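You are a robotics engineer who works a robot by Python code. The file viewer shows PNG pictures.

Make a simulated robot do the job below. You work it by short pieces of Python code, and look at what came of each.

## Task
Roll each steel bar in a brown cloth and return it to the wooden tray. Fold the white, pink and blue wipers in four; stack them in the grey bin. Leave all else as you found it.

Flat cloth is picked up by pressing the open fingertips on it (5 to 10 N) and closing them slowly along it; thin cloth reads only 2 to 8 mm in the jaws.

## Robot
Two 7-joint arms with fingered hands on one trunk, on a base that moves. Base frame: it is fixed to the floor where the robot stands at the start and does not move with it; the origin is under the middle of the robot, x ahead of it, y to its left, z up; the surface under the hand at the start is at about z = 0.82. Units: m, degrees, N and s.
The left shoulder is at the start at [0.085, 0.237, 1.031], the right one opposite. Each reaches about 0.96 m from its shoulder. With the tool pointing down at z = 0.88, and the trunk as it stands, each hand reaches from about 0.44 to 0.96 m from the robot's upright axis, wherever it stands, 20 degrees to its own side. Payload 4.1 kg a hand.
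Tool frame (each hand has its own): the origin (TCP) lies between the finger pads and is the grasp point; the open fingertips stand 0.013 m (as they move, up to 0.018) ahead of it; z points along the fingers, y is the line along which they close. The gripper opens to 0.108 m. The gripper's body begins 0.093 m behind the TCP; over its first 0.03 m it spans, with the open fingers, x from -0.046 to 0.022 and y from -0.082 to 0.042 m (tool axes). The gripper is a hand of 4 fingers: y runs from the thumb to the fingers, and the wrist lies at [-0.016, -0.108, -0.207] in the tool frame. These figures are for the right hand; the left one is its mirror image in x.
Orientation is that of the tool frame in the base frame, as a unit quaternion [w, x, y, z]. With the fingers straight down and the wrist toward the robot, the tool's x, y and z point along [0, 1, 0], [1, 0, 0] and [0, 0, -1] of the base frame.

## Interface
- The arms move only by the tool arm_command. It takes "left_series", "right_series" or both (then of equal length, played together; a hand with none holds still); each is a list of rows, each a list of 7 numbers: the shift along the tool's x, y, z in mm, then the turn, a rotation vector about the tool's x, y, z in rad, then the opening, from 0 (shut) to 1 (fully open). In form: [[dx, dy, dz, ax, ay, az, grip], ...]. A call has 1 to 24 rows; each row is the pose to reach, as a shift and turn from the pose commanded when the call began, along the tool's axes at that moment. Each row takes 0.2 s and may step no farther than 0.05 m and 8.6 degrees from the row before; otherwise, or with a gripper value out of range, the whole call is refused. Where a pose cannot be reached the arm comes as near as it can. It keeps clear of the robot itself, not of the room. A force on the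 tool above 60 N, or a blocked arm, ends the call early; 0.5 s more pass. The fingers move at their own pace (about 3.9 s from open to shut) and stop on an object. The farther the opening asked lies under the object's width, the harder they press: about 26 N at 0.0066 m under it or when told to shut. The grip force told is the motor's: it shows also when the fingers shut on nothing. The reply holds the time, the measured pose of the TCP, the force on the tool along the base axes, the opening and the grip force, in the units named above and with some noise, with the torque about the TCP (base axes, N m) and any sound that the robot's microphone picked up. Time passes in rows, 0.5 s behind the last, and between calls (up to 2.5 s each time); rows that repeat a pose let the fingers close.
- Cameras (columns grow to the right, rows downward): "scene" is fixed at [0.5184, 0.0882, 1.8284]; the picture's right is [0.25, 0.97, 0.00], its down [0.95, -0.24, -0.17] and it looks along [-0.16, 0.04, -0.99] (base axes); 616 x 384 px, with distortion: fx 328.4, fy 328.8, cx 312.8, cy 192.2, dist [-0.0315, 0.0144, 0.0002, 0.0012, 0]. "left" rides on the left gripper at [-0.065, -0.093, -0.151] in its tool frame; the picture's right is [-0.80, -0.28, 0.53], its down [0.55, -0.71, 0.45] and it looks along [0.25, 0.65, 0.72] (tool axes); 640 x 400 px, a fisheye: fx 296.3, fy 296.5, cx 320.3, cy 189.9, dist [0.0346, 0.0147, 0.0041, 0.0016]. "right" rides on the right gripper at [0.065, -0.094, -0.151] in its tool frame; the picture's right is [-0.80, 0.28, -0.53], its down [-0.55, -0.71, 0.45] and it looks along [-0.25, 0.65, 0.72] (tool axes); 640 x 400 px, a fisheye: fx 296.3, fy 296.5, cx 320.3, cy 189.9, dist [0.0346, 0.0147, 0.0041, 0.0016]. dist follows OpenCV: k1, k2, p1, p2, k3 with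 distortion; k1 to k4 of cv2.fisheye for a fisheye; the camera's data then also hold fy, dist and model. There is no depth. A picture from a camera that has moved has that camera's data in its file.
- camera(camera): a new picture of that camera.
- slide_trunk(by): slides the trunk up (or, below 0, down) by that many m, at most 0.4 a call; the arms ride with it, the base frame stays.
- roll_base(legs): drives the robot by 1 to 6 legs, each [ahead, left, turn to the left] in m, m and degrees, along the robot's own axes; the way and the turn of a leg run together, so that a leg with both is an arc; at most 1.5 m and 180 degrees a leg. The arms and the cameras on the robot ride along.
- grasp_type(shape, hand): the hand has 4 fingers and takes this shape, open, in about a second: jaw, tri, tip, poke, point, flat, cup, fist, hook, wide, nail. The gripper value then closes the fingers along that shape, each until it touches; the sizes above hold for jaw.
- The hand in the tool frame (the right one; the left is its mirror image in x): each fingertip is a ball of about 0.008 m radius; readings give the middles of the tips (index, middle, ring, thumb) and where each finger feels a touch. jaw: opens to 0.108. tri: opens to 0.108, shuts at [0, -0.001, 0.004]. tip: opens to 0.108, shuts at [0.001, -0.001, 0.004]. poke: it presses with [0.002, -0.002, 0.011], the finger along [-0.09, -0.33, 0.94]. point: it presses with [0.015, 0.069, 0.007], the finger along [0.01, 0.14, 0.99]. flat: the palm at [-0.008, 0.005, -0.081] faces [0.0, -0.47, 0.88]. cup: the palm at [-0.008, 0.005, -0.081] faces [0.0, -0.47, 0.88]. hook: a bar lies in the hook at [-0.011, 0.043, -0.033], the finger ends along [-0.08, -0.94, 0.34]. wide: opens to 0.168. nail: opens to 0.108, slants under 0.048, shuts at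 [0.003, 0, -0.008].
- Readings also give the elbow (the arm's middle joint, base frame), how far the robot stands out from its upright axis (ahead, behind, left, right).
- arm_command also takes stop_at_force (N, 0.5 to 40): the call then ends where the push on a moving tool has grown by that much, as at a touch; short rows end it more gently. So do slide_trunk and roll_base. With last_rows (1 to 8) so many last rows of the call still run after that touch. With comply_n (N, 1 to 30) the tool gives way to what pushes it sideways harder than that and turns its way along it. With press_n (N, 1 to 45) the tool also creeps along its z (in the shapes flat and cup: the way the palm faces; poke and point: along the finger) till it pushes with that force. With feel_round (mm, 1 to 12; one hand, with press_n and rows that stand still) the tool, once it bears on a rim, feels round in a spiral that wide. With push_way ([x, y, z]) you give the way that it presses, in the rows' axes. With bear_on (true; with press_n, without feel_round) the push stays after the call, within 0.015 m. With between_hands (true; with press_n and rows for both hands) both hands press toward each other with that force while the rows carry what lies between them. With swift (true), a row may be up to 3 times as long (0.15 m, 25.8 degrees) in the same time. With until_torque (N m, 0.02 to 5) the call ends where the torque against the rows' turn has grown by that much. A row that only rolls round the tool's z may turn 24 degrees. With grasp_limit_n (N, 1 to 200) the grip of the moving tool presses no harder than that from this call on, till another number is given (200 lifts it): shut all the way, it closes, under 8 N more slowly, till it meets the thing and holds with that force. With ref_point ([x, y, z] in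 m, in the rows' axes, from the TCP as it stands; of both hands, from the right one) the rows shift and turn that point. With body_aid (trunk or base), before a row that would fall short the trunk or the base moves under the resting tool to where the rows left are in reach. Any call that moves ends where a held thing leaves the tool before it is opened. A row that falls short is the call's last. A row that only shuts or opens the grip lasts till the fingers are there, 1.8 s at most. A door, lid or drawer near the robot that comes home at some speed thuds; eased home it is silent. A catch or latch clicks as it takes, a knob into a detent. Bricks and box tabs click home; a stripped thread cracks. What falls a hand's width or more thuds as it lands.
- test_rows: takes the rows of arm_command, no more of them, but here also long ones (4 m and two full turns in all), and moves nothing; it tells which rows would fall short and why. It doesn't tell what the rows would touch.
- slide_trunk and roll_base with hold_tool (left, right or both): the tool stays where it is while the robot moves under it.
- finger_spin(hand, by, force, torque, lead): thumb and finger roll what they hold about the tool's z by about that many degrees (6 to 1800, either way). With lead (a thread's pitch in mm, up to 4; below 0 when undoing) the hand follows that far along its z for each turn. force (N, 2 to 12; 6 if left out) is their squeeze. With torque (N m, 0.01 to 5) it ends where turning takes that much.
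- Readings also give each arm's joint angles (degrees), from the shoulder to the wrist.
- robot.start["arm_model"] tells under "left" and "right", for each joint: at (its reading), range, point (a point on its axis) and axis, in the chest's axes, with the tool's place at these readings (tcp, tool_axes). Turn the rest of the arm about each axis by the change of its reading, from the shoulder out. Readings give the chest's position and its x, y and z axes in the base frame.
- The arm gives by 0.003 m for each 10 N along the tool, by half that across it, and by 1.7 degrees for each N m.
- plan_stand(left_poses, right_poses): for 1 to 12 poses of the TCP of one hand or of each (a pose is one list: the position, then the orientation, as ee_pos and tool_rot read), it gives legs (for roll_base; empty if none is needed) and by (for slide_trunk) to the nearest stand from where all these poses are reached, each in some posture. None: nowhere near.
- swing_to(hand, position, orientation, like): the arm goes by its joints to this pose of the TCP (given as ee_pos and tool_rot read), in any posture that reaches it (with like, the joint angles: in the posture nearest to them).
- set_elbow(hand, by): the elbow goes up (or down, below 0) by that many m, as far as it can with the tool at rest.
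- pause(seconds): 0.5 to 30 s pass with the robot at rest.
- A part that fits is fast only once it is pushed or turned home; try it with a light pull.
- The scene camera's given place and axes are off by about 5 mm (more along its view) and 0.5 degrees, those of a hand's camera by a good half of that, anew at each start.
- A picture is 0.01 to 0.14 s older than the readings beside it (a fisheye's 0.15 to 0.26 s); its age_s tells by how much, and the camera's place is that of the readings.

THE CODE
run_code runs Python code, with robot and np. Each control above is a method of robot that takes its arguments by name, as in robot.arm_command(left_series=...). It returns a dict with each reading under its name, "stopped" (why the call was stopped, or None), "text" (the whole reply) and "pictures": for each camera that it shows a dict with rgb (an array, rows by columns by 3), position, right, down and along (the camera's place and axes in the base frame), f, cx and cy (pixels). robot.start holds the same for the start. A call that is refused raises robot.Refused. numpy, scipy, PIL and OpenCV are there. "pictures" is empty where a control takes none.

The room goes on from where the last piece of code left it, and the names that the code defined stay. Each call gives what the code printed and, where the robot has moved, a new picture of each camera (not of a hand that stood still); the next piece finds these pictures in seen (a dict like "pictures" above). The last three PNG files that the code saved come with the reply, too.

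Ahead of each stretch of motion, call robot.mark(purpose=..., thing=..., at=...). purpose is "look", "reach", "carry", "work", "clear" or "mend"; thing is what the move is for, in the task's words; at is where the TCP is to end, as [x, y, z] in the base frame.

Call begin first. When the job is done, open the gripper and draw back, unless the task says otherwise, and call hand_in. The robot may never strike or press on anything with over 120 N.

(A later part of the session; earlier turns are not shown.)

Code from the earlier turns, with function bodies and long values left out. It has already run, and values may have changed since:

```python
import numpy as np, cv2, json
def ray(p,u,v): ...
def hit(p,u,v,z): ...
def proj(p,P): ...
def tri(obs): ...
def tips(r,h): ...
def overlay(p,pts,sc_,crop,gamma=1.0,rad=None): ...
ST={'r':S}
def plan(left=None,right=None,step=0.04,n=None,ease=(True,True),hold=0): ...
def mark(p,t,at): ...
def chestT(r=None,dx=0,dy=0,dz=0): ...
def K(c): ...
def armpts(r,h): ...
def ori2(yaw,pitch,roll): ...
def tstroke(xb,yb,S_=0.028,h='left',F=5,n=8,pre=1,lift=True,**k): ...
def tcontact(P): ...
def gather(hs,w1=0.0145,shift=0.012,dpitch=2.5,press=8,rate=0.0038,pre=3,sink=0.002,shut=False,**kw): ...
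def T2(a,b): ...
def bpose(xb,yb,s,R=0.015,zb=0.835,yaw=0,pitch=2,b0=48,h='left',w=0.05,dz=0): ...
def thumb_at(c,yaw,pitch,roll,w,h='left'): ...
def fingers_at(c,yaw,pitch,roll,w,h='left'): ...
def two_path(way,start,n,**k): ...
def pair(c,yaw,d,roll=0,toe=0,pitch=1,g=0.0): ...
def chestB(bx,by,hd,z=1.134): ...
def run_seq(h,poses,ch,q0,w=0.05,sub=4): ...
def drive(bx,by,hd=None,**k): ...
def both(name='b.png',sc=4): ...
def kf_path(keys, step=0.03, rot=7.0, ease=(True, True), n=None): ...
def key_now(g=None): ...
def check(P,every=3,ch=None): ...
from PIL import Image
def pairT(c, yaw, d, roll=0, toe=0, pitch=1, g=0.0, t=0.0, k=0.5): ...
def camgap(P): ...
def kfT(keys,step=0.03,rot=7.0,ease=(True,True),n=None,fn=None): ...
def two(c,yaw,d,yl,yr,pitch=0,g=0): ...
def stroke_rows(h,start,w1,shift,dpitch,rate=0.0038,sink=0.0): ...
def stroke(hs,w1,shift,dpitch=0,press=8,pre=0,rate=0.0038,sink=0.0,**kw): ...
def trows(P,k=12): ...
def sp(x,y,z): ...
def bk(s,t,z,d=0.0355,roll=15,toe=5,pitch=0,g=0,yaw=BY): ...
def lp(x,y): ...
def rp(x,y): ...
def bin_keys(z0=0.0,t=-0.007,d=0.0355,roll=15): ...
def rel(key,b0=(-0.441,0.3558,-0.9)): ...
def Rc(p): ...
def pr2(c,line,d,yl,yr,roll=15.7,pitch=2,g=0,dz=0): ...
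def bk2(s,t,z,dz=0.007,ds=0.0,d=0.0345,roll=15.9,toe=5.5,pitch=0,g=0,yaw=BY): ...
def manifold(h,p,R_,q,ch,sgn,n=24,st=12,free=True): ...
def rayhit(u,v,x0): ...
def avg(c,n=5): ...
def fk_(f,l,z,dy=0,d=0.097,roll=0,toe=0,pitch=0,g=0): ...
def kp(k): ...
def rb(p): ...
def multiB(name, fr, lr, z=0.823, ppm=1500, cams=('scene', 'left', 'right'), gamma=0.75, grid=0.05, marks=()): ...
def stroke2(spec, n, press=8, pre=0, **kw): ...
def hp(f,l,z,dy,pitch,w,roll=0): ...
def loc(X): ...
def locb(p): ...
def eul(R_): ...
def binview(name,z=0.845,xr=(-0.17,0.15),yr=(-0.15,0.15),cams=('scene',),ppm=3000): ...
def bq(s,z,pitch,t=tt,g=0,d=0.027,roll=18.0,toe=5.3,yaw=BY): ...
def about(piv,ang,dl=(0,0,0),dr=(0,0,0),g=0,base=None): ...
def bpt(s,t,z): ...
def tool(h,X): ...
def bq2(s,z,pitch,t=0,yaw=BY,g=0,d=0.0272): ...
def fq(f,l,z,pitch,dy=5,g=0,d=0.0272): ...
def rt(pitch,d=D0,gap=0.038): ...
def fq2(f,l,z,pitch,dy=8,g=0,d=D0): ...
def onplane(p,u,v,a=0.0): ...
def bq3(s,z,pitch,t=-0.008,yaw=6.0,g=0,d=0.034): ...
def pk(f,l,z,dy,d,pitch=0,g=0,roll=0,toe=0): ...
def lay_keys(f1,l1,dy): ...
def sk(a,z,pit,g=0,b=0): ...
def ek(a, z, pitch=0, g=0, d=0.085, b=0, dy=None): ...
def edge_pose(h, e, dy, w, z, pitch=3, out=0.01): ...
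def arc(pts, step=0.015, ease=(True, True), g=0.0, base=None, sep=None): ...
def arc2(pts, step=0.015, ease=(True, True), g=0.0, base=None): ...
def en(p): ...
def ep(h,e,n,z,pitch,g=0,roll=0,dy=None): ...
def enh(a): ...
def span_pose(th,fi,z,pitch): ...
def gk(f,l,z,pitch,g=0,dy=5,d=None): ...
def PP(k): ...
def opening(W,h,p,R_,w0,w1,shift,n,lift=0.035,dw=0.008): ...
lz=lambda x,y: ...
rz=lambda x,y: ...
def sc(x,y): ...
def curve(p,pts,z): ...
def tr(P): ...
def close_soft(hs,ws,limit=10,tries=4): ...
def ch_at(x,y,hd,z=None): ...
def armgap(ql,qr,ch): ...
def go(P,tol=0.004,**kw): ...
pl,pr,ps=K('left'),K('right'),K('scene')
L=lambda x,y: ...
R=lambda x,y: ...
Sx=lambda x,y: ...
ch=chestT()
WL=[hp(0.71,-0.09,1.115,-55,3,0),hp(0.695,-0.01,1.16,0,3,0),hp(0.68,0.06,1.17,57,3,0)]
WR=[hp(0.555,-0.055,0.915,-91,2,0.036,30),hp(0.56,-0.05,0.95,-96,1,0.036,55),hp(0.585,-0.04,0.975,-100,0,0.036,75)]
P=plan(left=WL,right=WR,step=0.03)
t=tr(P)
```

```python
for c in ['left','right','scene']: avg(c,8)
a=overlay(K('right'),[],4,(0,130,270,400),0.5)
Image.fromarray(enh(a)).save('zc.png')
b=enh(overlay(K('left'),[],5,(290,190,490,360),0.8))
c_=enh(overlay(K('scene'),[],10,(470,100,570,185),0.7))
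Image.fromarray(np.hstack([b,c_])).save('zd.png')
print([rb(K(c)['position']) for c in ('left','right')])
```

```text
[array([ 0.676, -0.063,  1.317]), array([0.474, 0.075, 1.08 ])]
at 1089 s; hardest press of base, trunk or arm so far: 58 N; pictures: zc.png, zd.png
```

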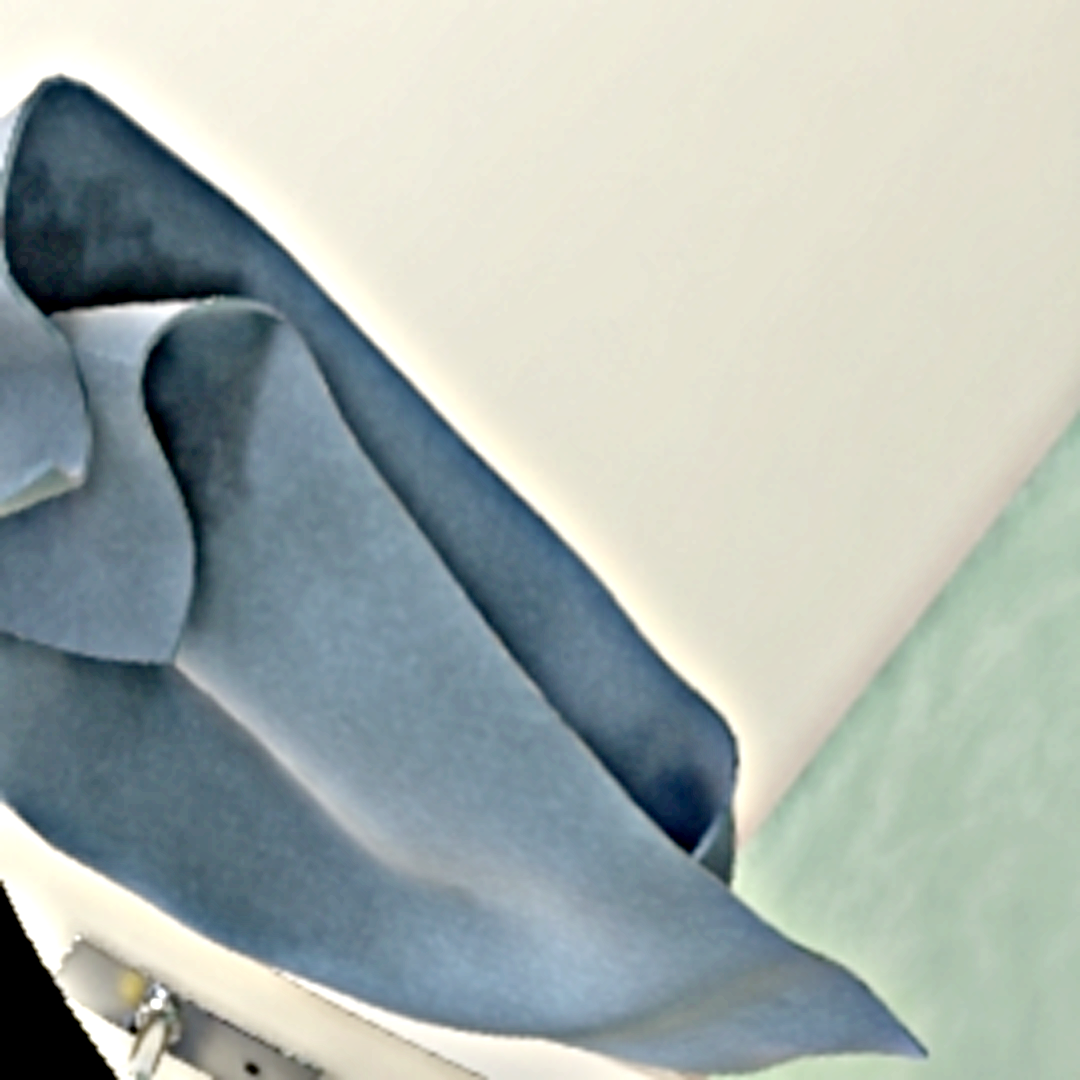

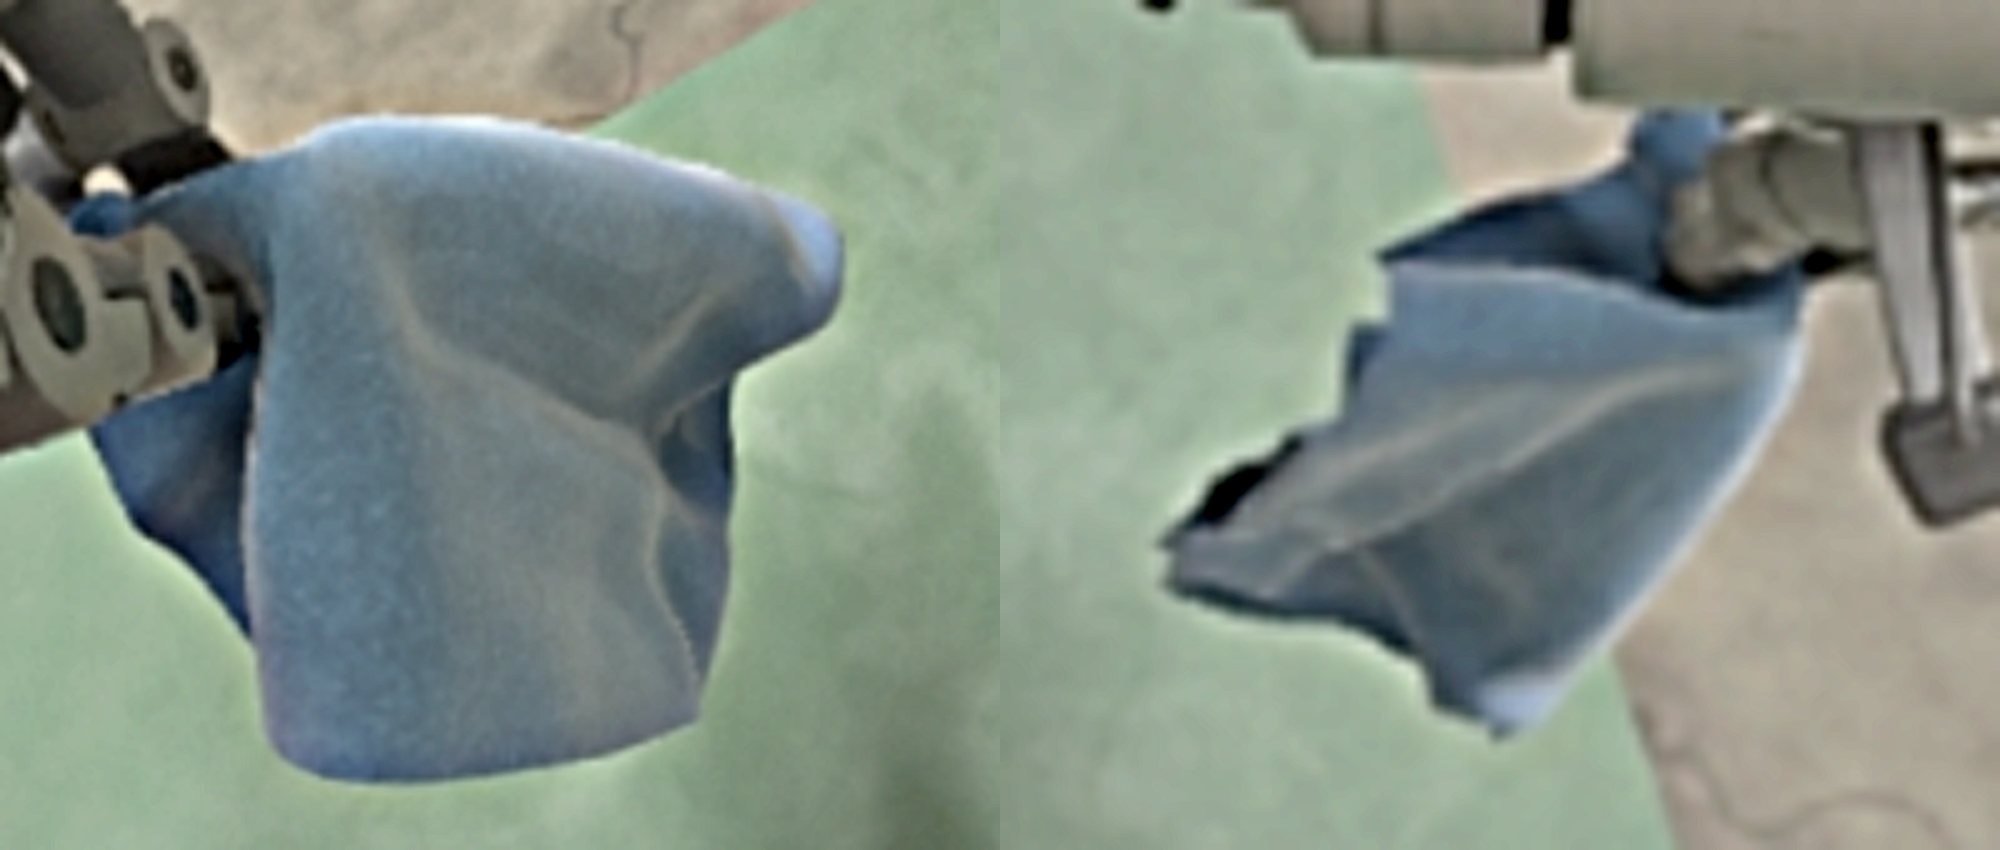

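```python
pl,pr,ps=K('left'),K('right'),K('scene')
L=lambda x,y:(pl,290+x/5-.5,190+y/5-.5); R=lambda x,y:(pr,x/4-.5,130+y/4-.5); Sx=lambda x,y:(ps,470+(x-1000)/10-.5,100+y/10-.5)
def toL(X): return ((proj(pl,X)[0]+.5-[290,190])*5).round()
def toS(X): return ((proj(ps,X)[0]+.5-[470,100])*10+[1000,0]).round()
def toR(X): return ((proj(pr,X)[0]+.5-[0,130])*4).round()
for n,o in [('apex',[L(700,718),R(735,745)]),('top bend',[L(275,755),R(60,78)]),('mid',[L(480,775),R(400,375)]),('crease bump',[L(830,250),Sx(1520,705)])]:
    X,e=tri(o); print(n,rb(X),e,toS(X),toR(X))
for n,uv in [('C',(928,1055)),('D',(175,662)),('A',(80,480)),('inner top',(280,318)),('inner mid',(550,700)),('flap',(695,855))]:
    _,u,v=R(*uv); d=ray(pr,u,v); print(n)
    for t in np.arange(0.16,0.29,0.015):
        X=np.array(pr['position'])+d*t; print('   ',round(t,3),rb(X),toS(X),toL(X))
```

```text
apex [0.659 0.013 1.01 ] [0.0005, 0.0005] [1158.  538.] [737. 743.]
top bend [0.634 0.015 1.148] [0.0064, 0.0064] [1400.  294.] [13. 97.]
mid [0.635 0.013 1.087] [0.0064, 0.0064] [1248.  390.] [362. 404.]
crease bump [0.755 0.035 1.016] [0.0006, 0.0006] [1522.  707.] [487. 855.]
C
    0.16 [0.606 0.055 0.992] [1054.  318.] [437. 826.]
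    0.175 [0.618 0.053 0.984] [1072.  362.] [487. 787.]
    0.19 [0.631 0.051 0.976] [1089.  405.] [534. 748.]
    0.205 [0.643 0.049 0.967] [1106.  448.] [580. 710.]
    0.22 [0.655 0.048 0.959] [1123.  490.] [624. 672.]
    0.235 [0.668 0.046 0.951] [1139.  531.] [666. 636.]
    0.25 [0.68  0.044 0.942] [1156.  572.] [705. 600.]
    0.265 [0.693 0.042 0.934] [1172.  612.] [743. 566.]
    0.28 [0.705 0.04  0.926] [1188.  651.] [780. 532.]
D
    0.16 [0.632 0.054 1.087] [1335.  259.] [309. 688.]
    0.175 [0.647 0.052 1.087] [1382.  303.] [363. 620.]
    0.19 [0.662 0.05  1.088] [1429.  347.] [417. 551.]
    0.205 [0.677 0.048 1.089] [1477.  392.] [471. 480.]
    0.22 [0.692 0.046 1.089] [1525.  437.] [525. 407.]
    0.235 [0.707 0.044 1.09 ] [1573.  482.] [577. 334.]
    0.25 [0.721 0.042 1.09 ] [1621.  527.] [629. 260.]
    0.265 [0.736 0.04  1.091] [1670.  573.] [679. 186.]
    0.28 [0.751 0.038 1.092] [1718.  618.] [728. 113.]
A
    0.16 [0.629 0.045 1.107] [1351.  246.] [277. 723.]
    0.175 [0.643 0.042 1.11 ] [1401.  290.] [333. 653.]
    0.19 [0.658 0.039 1.112] [1451.  335.] [391. 580.]
    0.205 [0.672 0.036 1.115] [1503.  380.] [449. 503.]
    0.22 [0.687 0.033 1.117] [1554.  426.] [509. 423.]
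    0.235 [0.701 0.03  1.12 ] [1607.  472.] [568. 340.]
    0.25 [0.716 0.028 1.122] [1659.  519.] [628. 255.]
    0.265 [0.73  0.025 1.125] [1713.  566.] [686. 168.]
    0.28 [0.745 0.022 1.127] [1767.  613.] [744.  81.]
inner top
    0.16 [0.621 0.016 1.101] [1242.  323.] [403. 866.]
    0.175 [0.635 0.011 1.103] [1281.  375.] [477. 811.]
    0.19 [0.649 0.006 1.105] [1320.  427.] [553. 751.]
    0.205 [0.663 0.    1.106] [1360.  480.] [631. 687.]
    0.22 [ 0.677 -0.005  1.108] [1400.  533.] [711. 618.]
    0.235 [ 0.691 -0.011  1.11 ] [1441.  587.] [792. 546.]
    0.25 [ 0.704 -0.016  1.112] [1482.  641.] [873. 470.]
    0.265 [ 0.718 -0.022  1.114] [1523.  696.] [953. 391.]
    0.28 [ 0.732 -0.027  1.116] [1565.  752.] [1032.  310.]
inner mid
    0.16 [0.625 0.033 1.048] [1174.  354.] [464. 800.]
    0.175 [0.639 0.029 1.045] [1204.  405.] [527. 749.]
    0.19 [0.653 0.025 1.042] [1234.  456.] [590. 696.]
    0.205 [0.667 0.022 1.038] [1264.  506.] [651. 643.]
    0.22 [0.681 0.018 1.035] [1294.  556.] [711. 589.]
    0.235 [0.696 0.014 1.032] [1323.  607.] [769. 536.]
    0.25 [0.71  0.01  1.029] [1353.  657.] [825. 482.]
    0.265 [0.724 0.006 1.026] [1382.  706.] [879. 428.]
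    0.28 [0.738 0.002 1.023] [1412.  756.] [931. 376.]
flap
    0.16 [0.62  0.042 1.024] [1129.  347.] [462. 801.]
    0.175 [0.634 0.039 1.019] [1155.  396.] [519. 754.]
    0.19 [0.647 0.036 1.013] [1180.  444.] [575. 707.]
    0.205 [0.661 0.033 1.008] [1204.  492.] [630. 660.]
    0.22 [0.675 0.03  1.003] [1229.  539.] [682. 614.]
    0.235 [0.688 0.027 0.998] [1253.  586.] [733. 568.]
    0.25 [0.702 0.024 0.992] [1277.  632.] [781. 522.]
    0.265 [0.716 0.02  0.987] [1301.  679.] [828. 477.]
    0.28 [0.73  0.017 0.982] [1324.  724.] [872. 434.]
at 1089 s; hardest press of base, trunk or arm so far: 58 N; pictures: none, as the robot has not moved
```

```python
def tp(f,l,z,w,yaw=-100,roll=75,pitch=0):
    # pose with the right thumb tip's middle at (f,l,z)
    p,R_,g=hp(f,l,z,yaw,pitch,w,roll)
    return p-R_@np.array([-0.001-0.05*w,-(w/2+0.008),0.003]),R_,g
print(rb(tips(ST['r'],'right')[3]),rb(tp(0,0,0,0.0328)[0]))
WR=[tp(0.605,0.012,1.015,0.034),tp(0.628,0.024,1.036,0.034)]
P=plan(right=WR,step=0.018)
t=tr(P); print(len(P['right']),t[:100])
if t.startswith('every'):
    mark('mend','blue wiper',WR[-1][0])
    go(P)
print([rb(t).tolist() for t in tips(ST['r'],'right')])
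def look2(name='b.png',gl=0.7,gr=0.55,n=4,cl=(280,170,540,400),cr=(110,110,370,340)):
    for c in ['left','right']: avg(c,n)
    a=enh(overlay(K('left'),[],3.6,cl,gl)); b=enh(overlay(K('right'),[],3.6,cr,gr))
    Image.fromarray(np.hstack([a,b])).save(name)
look2('ze.png')
```

```text
[ 0.592 -0.014  0.973] [-0.006 -0.024  0.003]
7 every row is in reach
right fingertips at the last pose, as now bent (base frame): [[0.404, 0.535, 1
t 1090.7 stopped: None | base [-0.1195, 0.1961, 35.3] chest z 1.1328
  right [0.3877, 0.5552, 1.0398] yaw/pitch/roll [-65.   -0.2  74.9] F [-0.1, 0.7, -1.2] T [-0.16, 0.23, -0.03] w 0.033 gf 0.0 elb [0.25, 0.364, 1.329] q [125.1, 6.3, -116.9, 87.2, -101.4, 105.6, 42.4]
  * right joints allow a turn about the tool's z of [30.0, 0.0]
  * hardest press of base, trunk or arm so far 58 N
  * stops so far 1
[[0.623, -0.026, 1.046], [0.619, -0.024, 1.03], [0.61, -0.023, 1.012], [0.629, 0.025, 1.038]]
at 1091 s; hardest press of base, trunk or arm so far: 58 N; pictures: scene, right, ze.png
```

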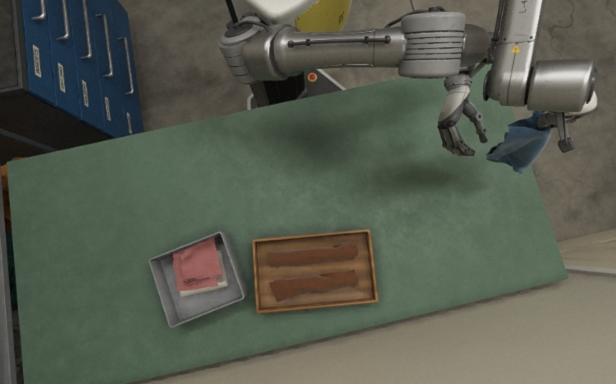

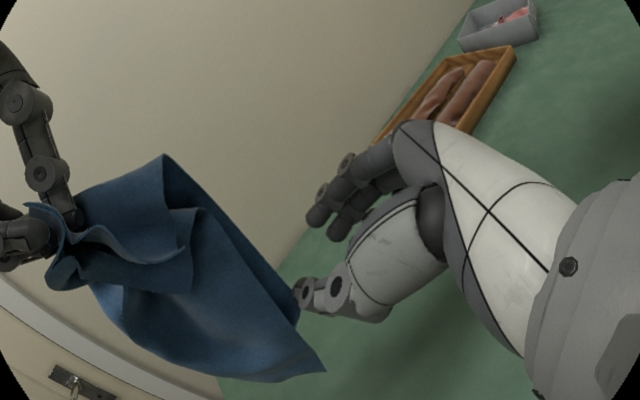

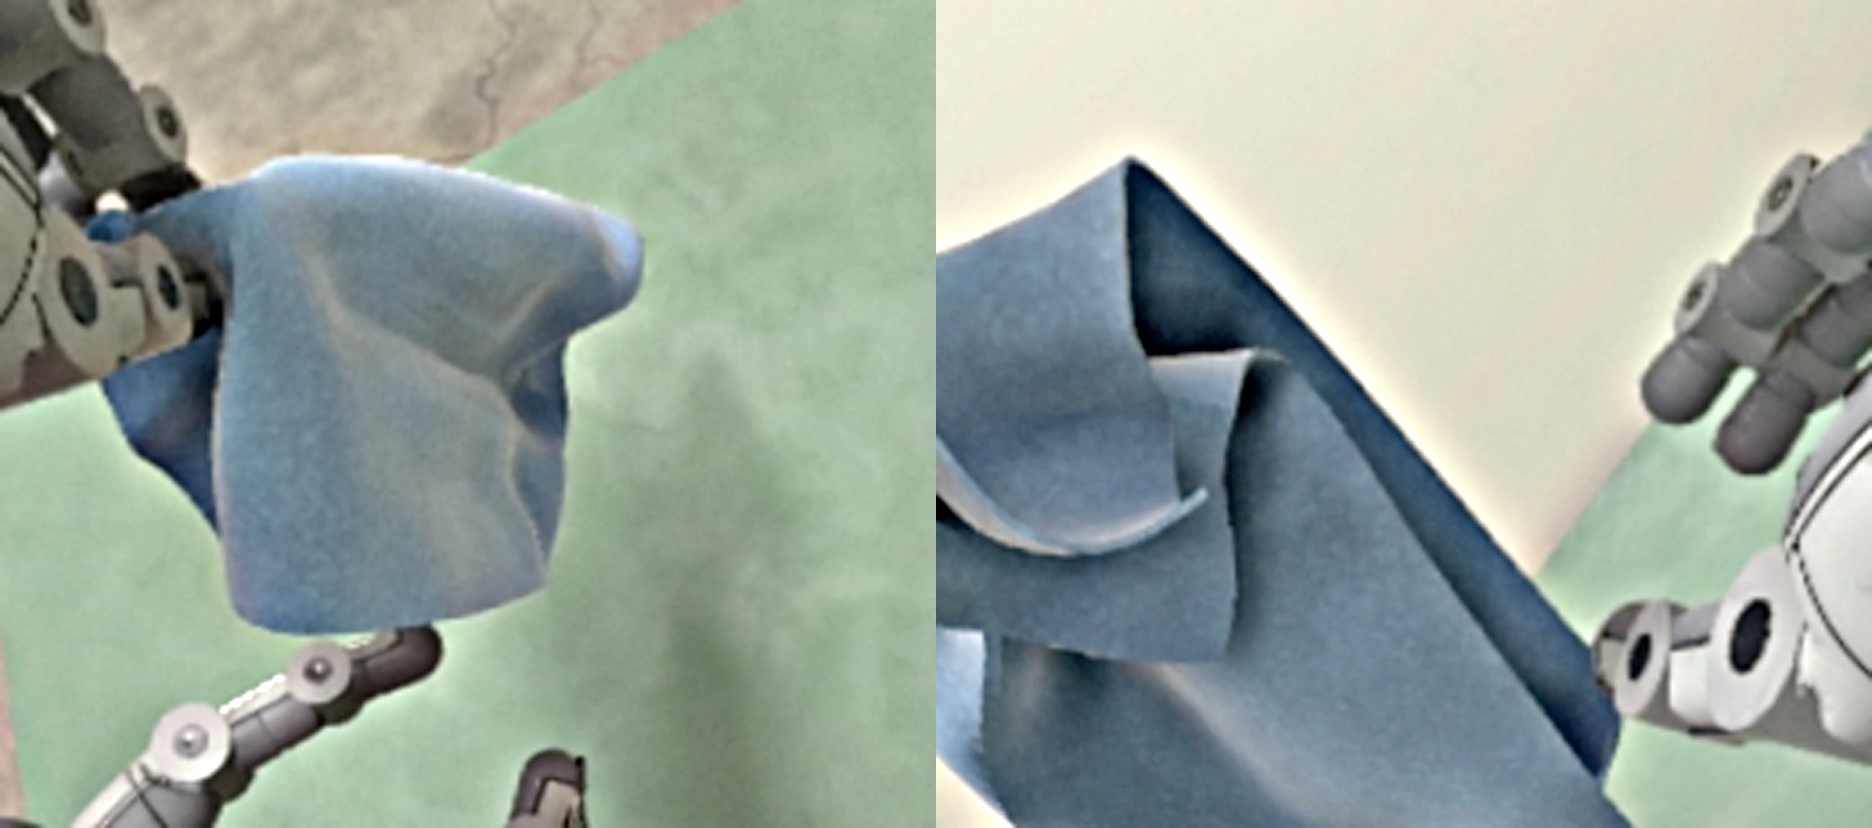

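```python
p2=K('right'); R2=lambda x,y:(p2,110+(x-936)/3.6-.5,110+y/3.6-.5)
for n,o in [('top bend',[R(60,78),R2(1130,158)]),('inner top',[R(280,318),R2(1285,362)]),('D',[R(175,662),R2(1225,660)]),('A',[R(80,480),R2(1205,492)]),('C',[R(928,1055),(p2,325.5,371.5)])]:
    X,e=tri(o); print(n,rb(X),e)
def curve3(oa,ob):
    # points oa in one camera against polyline ob in another
    out=[]
    pb=ob[0][0]; B=np.array([o[1:] for o in ob]); Bd=np.vstack([np.linspace(a,b,60) for a,b in zip(B[:-1],B[1:])])
    for p,u,v in oa:
        d=ray(p,u,v); ts=np.arange(0.1,0.4,0.0005); X=np.array(p['position'])+ts[:,None]*d
        D=np.linalg.norm(proj(pb,X)[:,None]-Bd[None],axis=2).min(1); i=D.argmin(); out.append((rb(X[i]).tolist(),round(D[i],1)))
    return out
print('inner',curve3([R(*q) for q in [(350,430),(450,570),(550,700),(640,805),(700,860),(790,940)]],[R2(*q) for q in [(1285,362),(1350,440),(1440,570),(1520,680),(1600,778),(1635,825)]]+[(p2,325.5,371.5)]))
print('outer',curve3([R(*q) for q in [(270,240),(400,375),(540,515),(640,635),(725,725)]],[L(*q) for q in [(300,770),(400,783),(500,773),(600,748),(700,718)]]))
print('outer',curve3([R(*q) for q in [(270,240),(400,375),(540,515),(640,635)]],[R2(*q) for q in [(1130,158),(1270,290),(1400,430),(1530,575),(1590,645)]]))
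print(rb(pr['position']),rb(p2['position']))
```

```text
top bend [0.639 0.006 1.148] [0.0001, 0.0001]
inner top [0.656 0.003 1.106] [0.0001, 0.0001]
D [0.667 0.049 1.088] [0.0002, 0.0002]
A [0.642 0.041 1.11 ] [0.0009, 0.0009]
C [0.69  0.042 0.936] [0.0001, 0.0001]
inner [([0.653, 0.01, 1.087], np.float64(0.2)), ([0.656, 0.017, 1.063], np.float64(0.2)), ([0.658, 0.024, 1.04], np.float64(0.1)), ([0.659, 0.03, 1.02], np.float64(0.1)), ([0.663, 0.033, 1.006], np.float64(0.1)), ([0.671, 0.036, 0.982], np.float64(0.2))]
outer [([0.657, -0.006, 1.115], np.float64(0.1)), ([0.662, -0.005, 1.087], np.float64(0.1)), ([0.66, -0.001, 1.056], np.float64(2.7)), ([0.659, 0.006, 1.032], np.float64(1.0)), ([0.659, 0.012, 1.013], np.float64(0.3))]
outer [([0.652, -0.004, 1.114], np.float64(0.0)), ([0.655, -0.003, 1.086], np.float64(0.1)), ([0.661, -0.001, 1.056], np.float64(0.3)), ([0.658, 0.007, 1.033], np.float64(0.2))]
[0.474 0.075 1.08 ] [0.511 0.114 1.145]
at 1091 s; hardest press of base, trunk or arm so far: 58 N; pictures: none, as the robot has not moved
```

```python
WR=[tp(0.648,0.0135,1.042,0.034),tp(0.668,0.013,1.042,0.032),tp(0.693,0.015,1.042,0.028)]
P=plan(right=WR,step=0.012)
t=tr(P); print(len(P['right']),t[:100])
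if t.startswith('every'):
    mark('mend','blue wiper',WR[-1][0])
    go(P)
print([rb(t).tolist() for t in tips(ST['r'],'right')])
look2('ze.png',cr=(130,130,390,360))
```

```text
8 every row is in reach
right fingertips at the last pose, as now bent (base frame): [[0.461, 0.568, 1
t 1092.9 stopped: None | base [-0.1195, 0.1961, 35.3] chest z 1.1328
  right [0.4439, 0.5885, 1.0456] yaw/pitch/roll [-65.   -0.2  74.9] F [-1.0, 0.8, -0.8] T [-0.02, 0.17, -0.14] w 0.0283 gf 0.2 elb [0.264, 0.363, 1.317] q [122.6, 7.1, -119.6, 77.4, -105.6, 101.0, 33.7]
  * right joints allow a turn about the tool's z of [10.0, 0.0]
  * hardest press of base, trunk or arm so far 58 N
  * stops so far 1
[[0.689, -0.027, 1.053], [0.683, -0.027, 1.035], [0.676, -0.027, 1.018], [0.693, 0.015, 1.043]]
at 1093 s; hardest press of base, trunk or arm so far: 58 N; pictures: scene, right, ze.png
```

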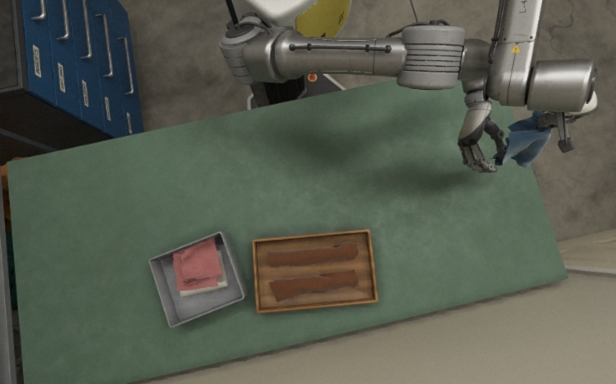

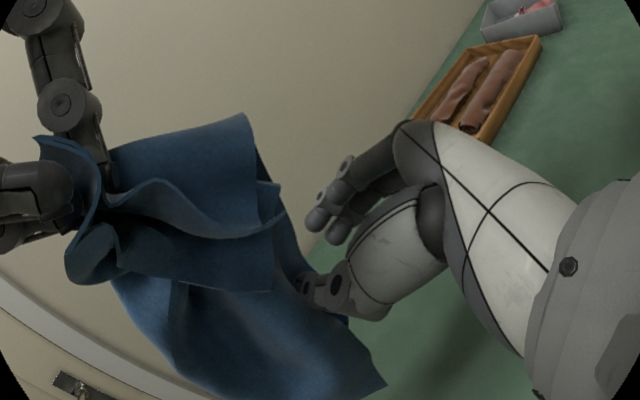

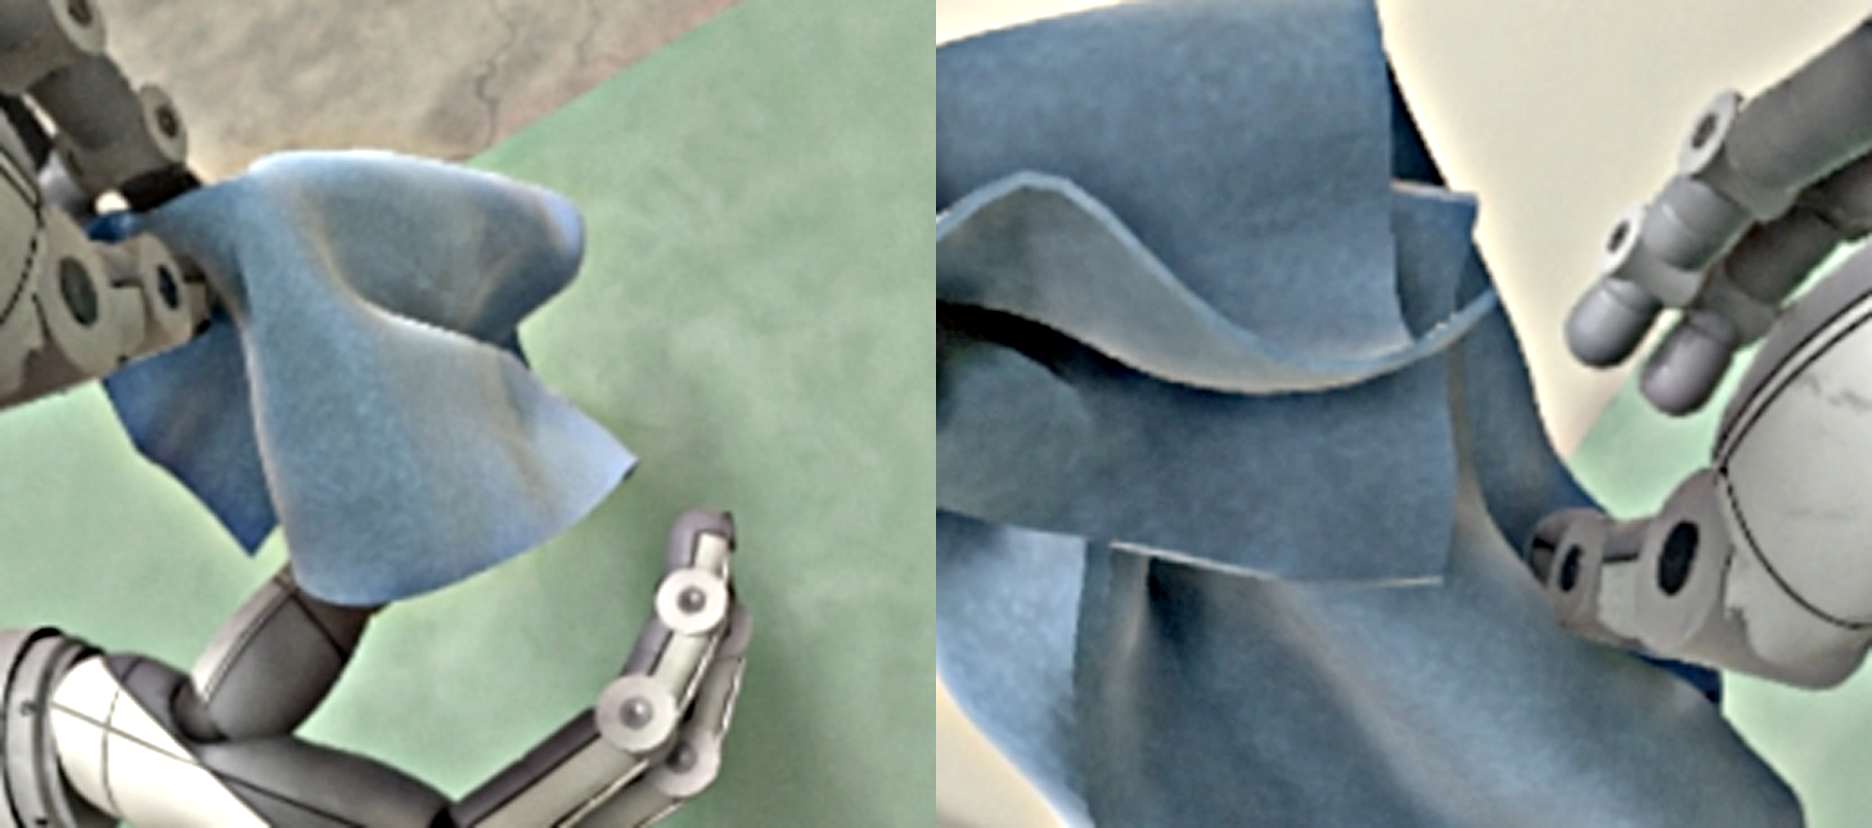

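```python
avg('scene',8)
T=tips(ST['r'],'right')
a=enh(overlay(K('left'),T,5,(300,190,500,370),0.7,rad=0.008))
c_=enh(overlay(K('scene'),T,10,(460,105,560,195),0.7,rad=0.008))
Image.fromarray(np.hstack([a,c_])).save('zd.png')
pl,pr,ps=K('left'),K('right'),K('scene')
d=ray(pl,456,298.7)
for z in np.arange(0.99,1.06,0.01):
    X=hit(pl,456,298.7,z); print(rb(X),((proj(ps,X)[0]+.5-[460,105])*10+[1000,0]).round(),((proj(pr,X)[0]+.5-[130,130])*3.6+[936,0]).round())
```

```text
[0.703 0.011 0.99 ] [1348.  620.] [1712.  672.]
[0.702 0.009 1.   ] [1362.  616.] [1688.  641.]
[0.701 0.007 1.01 ] [1376.  612.] [1662.  608.]
[0.701 0.005 1.02 ] [1390.  607.] [1635.  574.]
[0.7   0.002 1.03 ] [1405.  603.] [1607.  538.]
[0.699 0.    1.04 ] [1420.  598.] [1578.  499.]
[ 0.698 -0.002  1.05 ] [1436.  593.] [1547.  459.]
[ 0.697 -0.004  1.06 ] [1452.  588.] [1516.  416.]
at 1093 s; hardest press of base, trunk or arm so far: 58 N; pictures: zd.png
```

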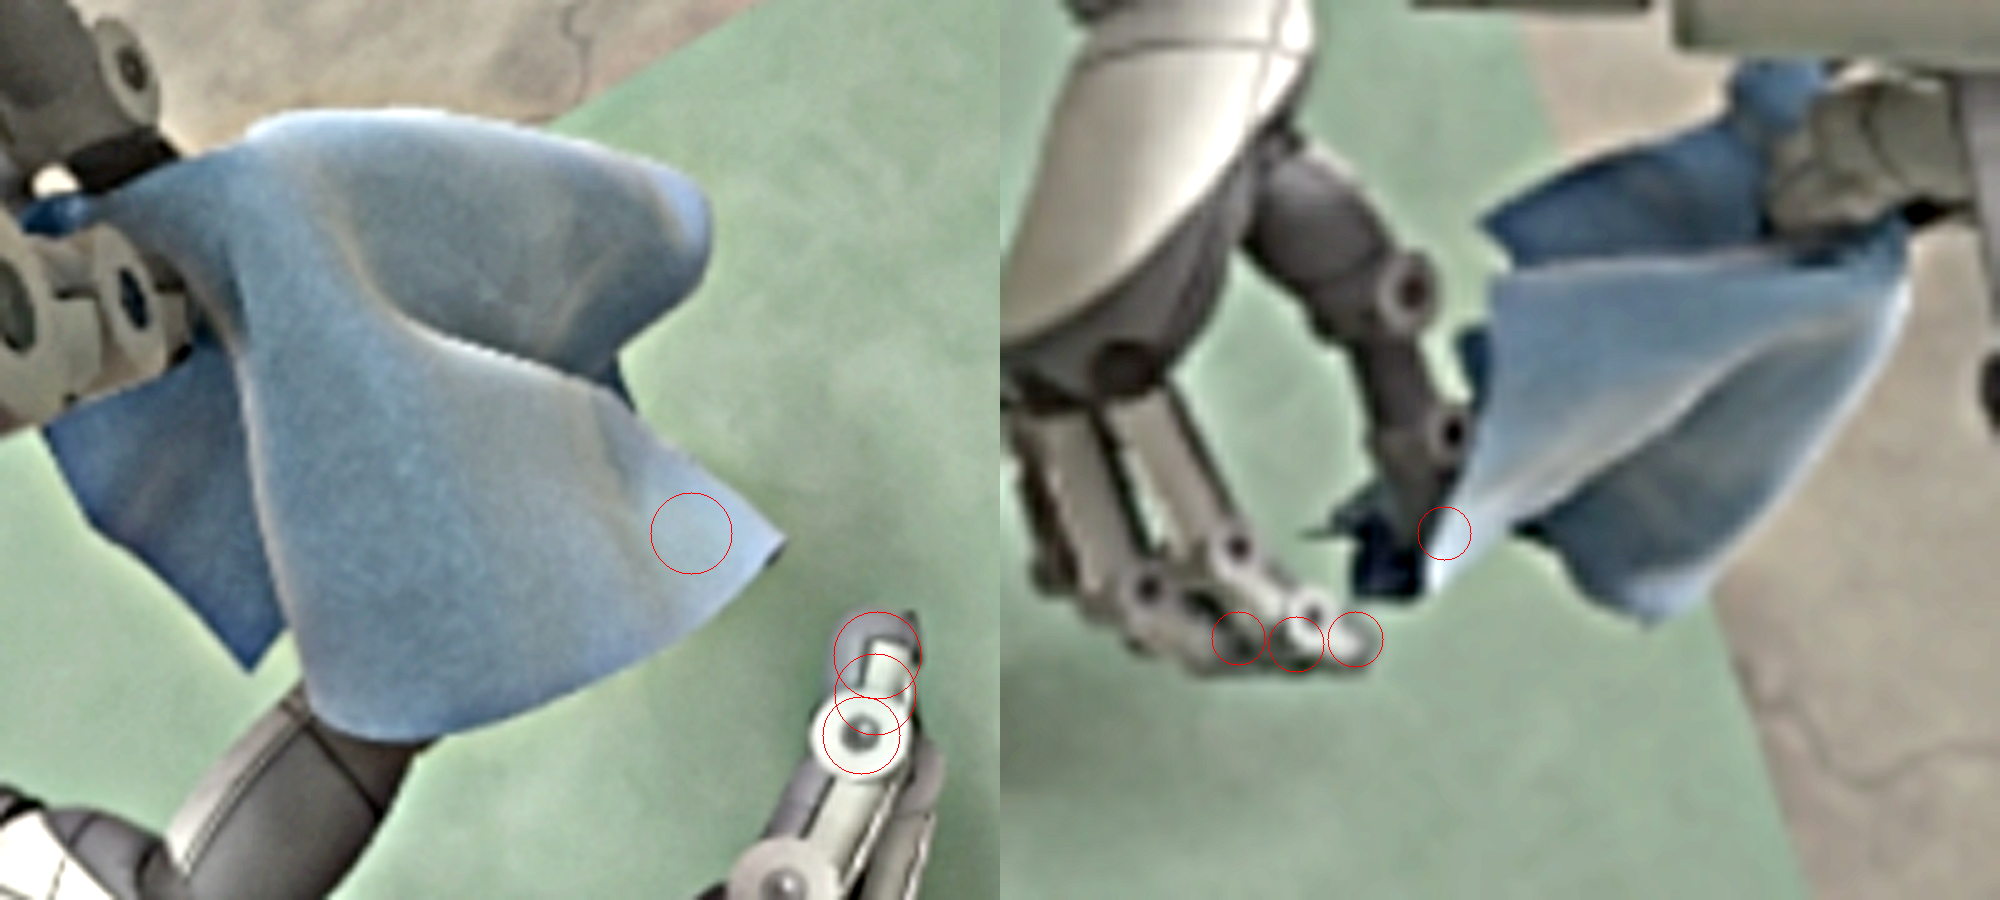

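```python
avg('right',12); avg('scene',16)
a=enh(overlay(K('right'),[],6,(250,240,410,400),0.45))
c_=enh(overlay(K('scene'),[],20,(485,138,533,186),0.4))
Image.fromarray(np.hstack([a,c_])).save('zd.png')
```

```text
at 1093 s; hardest press of base, trunk or arm so far: 58 N; pictures: zd.png
```

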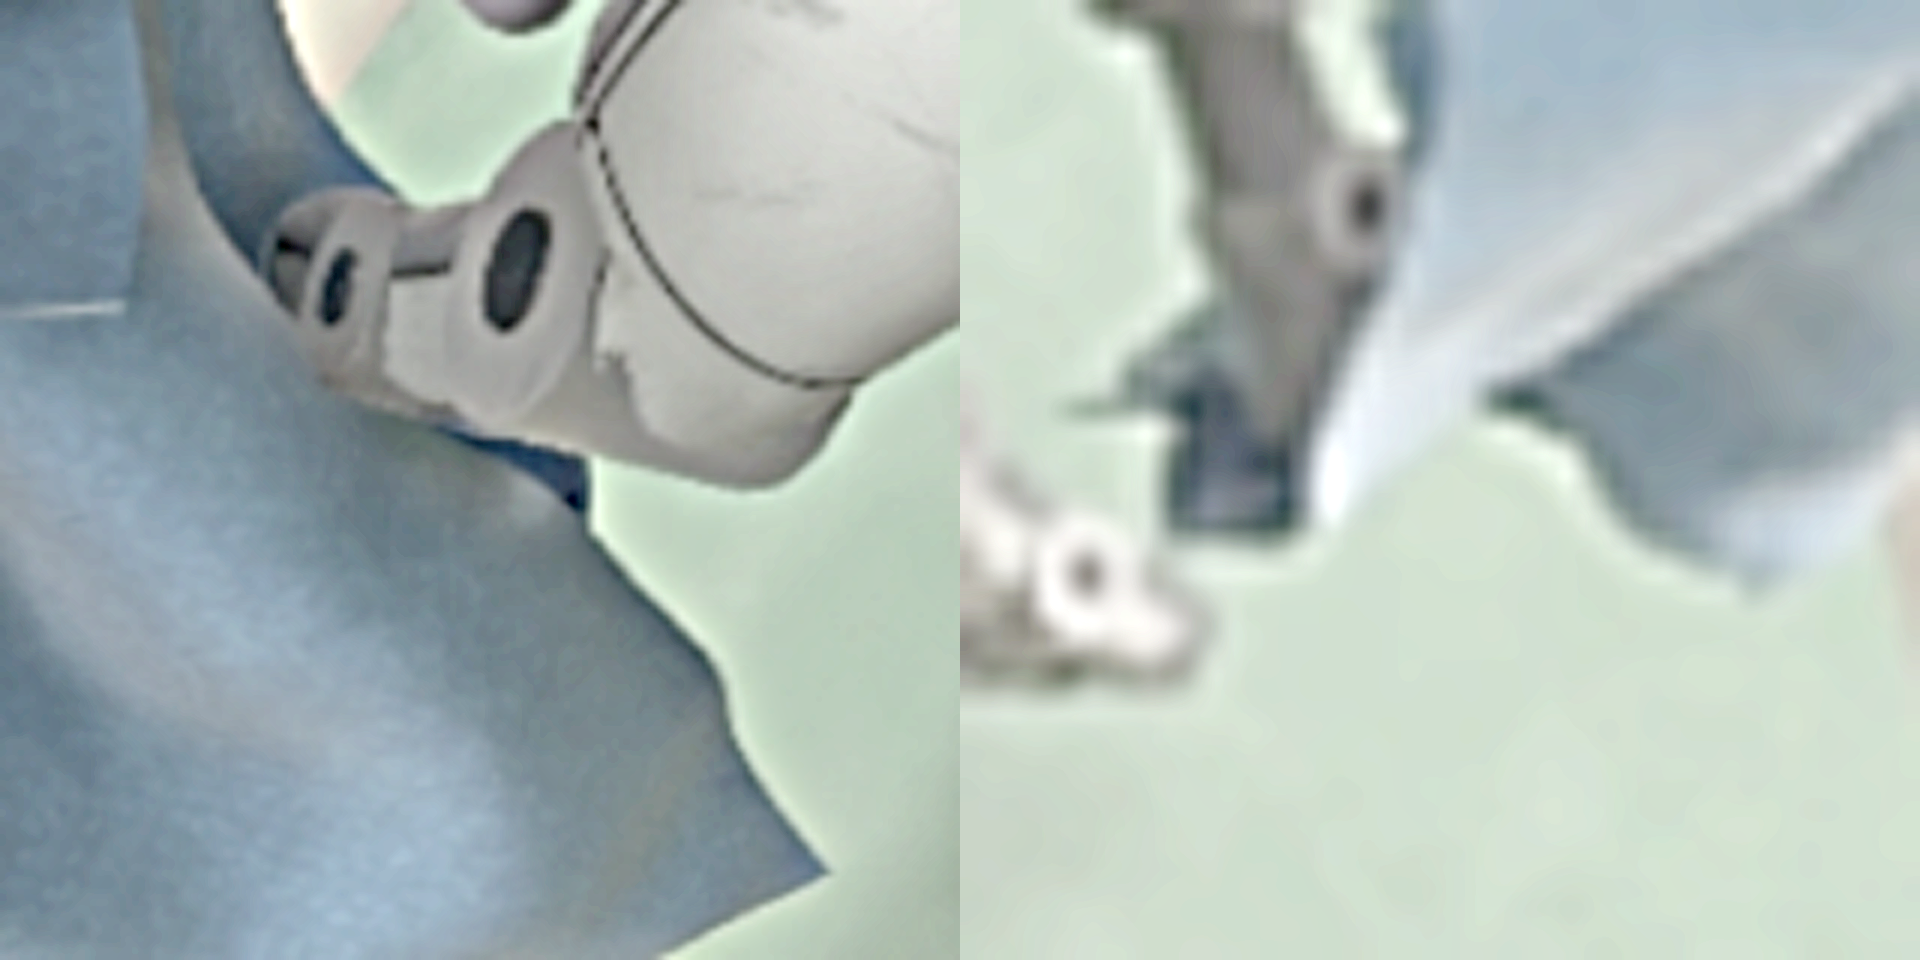

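```python
WR=[tp(0.692,0.022,1.041,0.032,-88),tp(0.690,0.030,1.040,0.038,-70)]
P=plan(right=WR,step=0.012)
t=tr(P); print(len(P['right']),t[:200]); check(P)
if t.startswith('every'):
    mark('mend','blue wiper',WR[-1][0])
    go(P)
T=tips(ST['r'],'right'); print([rb(t).tolist() for t in T])
def look3(name,cr=(170,150,430,400),cl=(300,190,500,370),cs=(460,105,560,195)):
    for c in ['left','right','scene']: avg(c,6)
    T=tips(ST['r'],'right')
    a=enh(overlay(K('left'),T,5,cl,0.7,rad=0.008)); c_=enh(overlay(K('scene'),T,10,cs,0.55,rad=0.008))
    Image.fromarray(np.hstack([a,c_])).save(name+'1.png')
    Image.fromarray(enh(overlay(K('right'),[],4,cr,0.5))).save(name+'2.png')
look3('y')
```

```text
17 every row is in reach
right fingertips at the last pose, as now bent (base frame): [[0.468, 0.595, 1.051], [0.466, 0.591, 1.033], [0.461, 0.584, 1.017], [0.43, 0.617, 1.042]]
right err 0.0000 margin [(16, 5), (20, 5), (23, 5), (26, 2), (26, 2), (26, 2)] clear 0.211 [ 125.   18. -120.  100. -129.   85.   38.]
t 1097.3 stopped: None | base [-0.1195, 0.1961, 35.3] chest z 1.1321
  right [0.4475, 0.6024, 1.0434] yaw/pitch/roll [-35.3  -0.5  74.7] F [-0.3, 1.0, -0.7] T [-0.12, 0.2, -0.29] w 0.0374 gf 0.0 elb [0.296, 0.314, 1.359] q [125.8, 17.4, -121.5, 100.1, -128.3, 83.7, 38.6]
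  * right joints allow a turn about the tool's z of [360.0, -20.0]
  * hardest press of base, trunk or arm so far 58 N
  * stops so far 1
[[0.713, -0.019, 1.051], [0.707, -0.02, 1.033], [0.701, -0.023, 1.016], [0.691, 0.03, 1.04]]
at 1097 s; hardest press of base, trunk or arm so far: 58 N; pictures: scene, right, y1.png, y2.png
```

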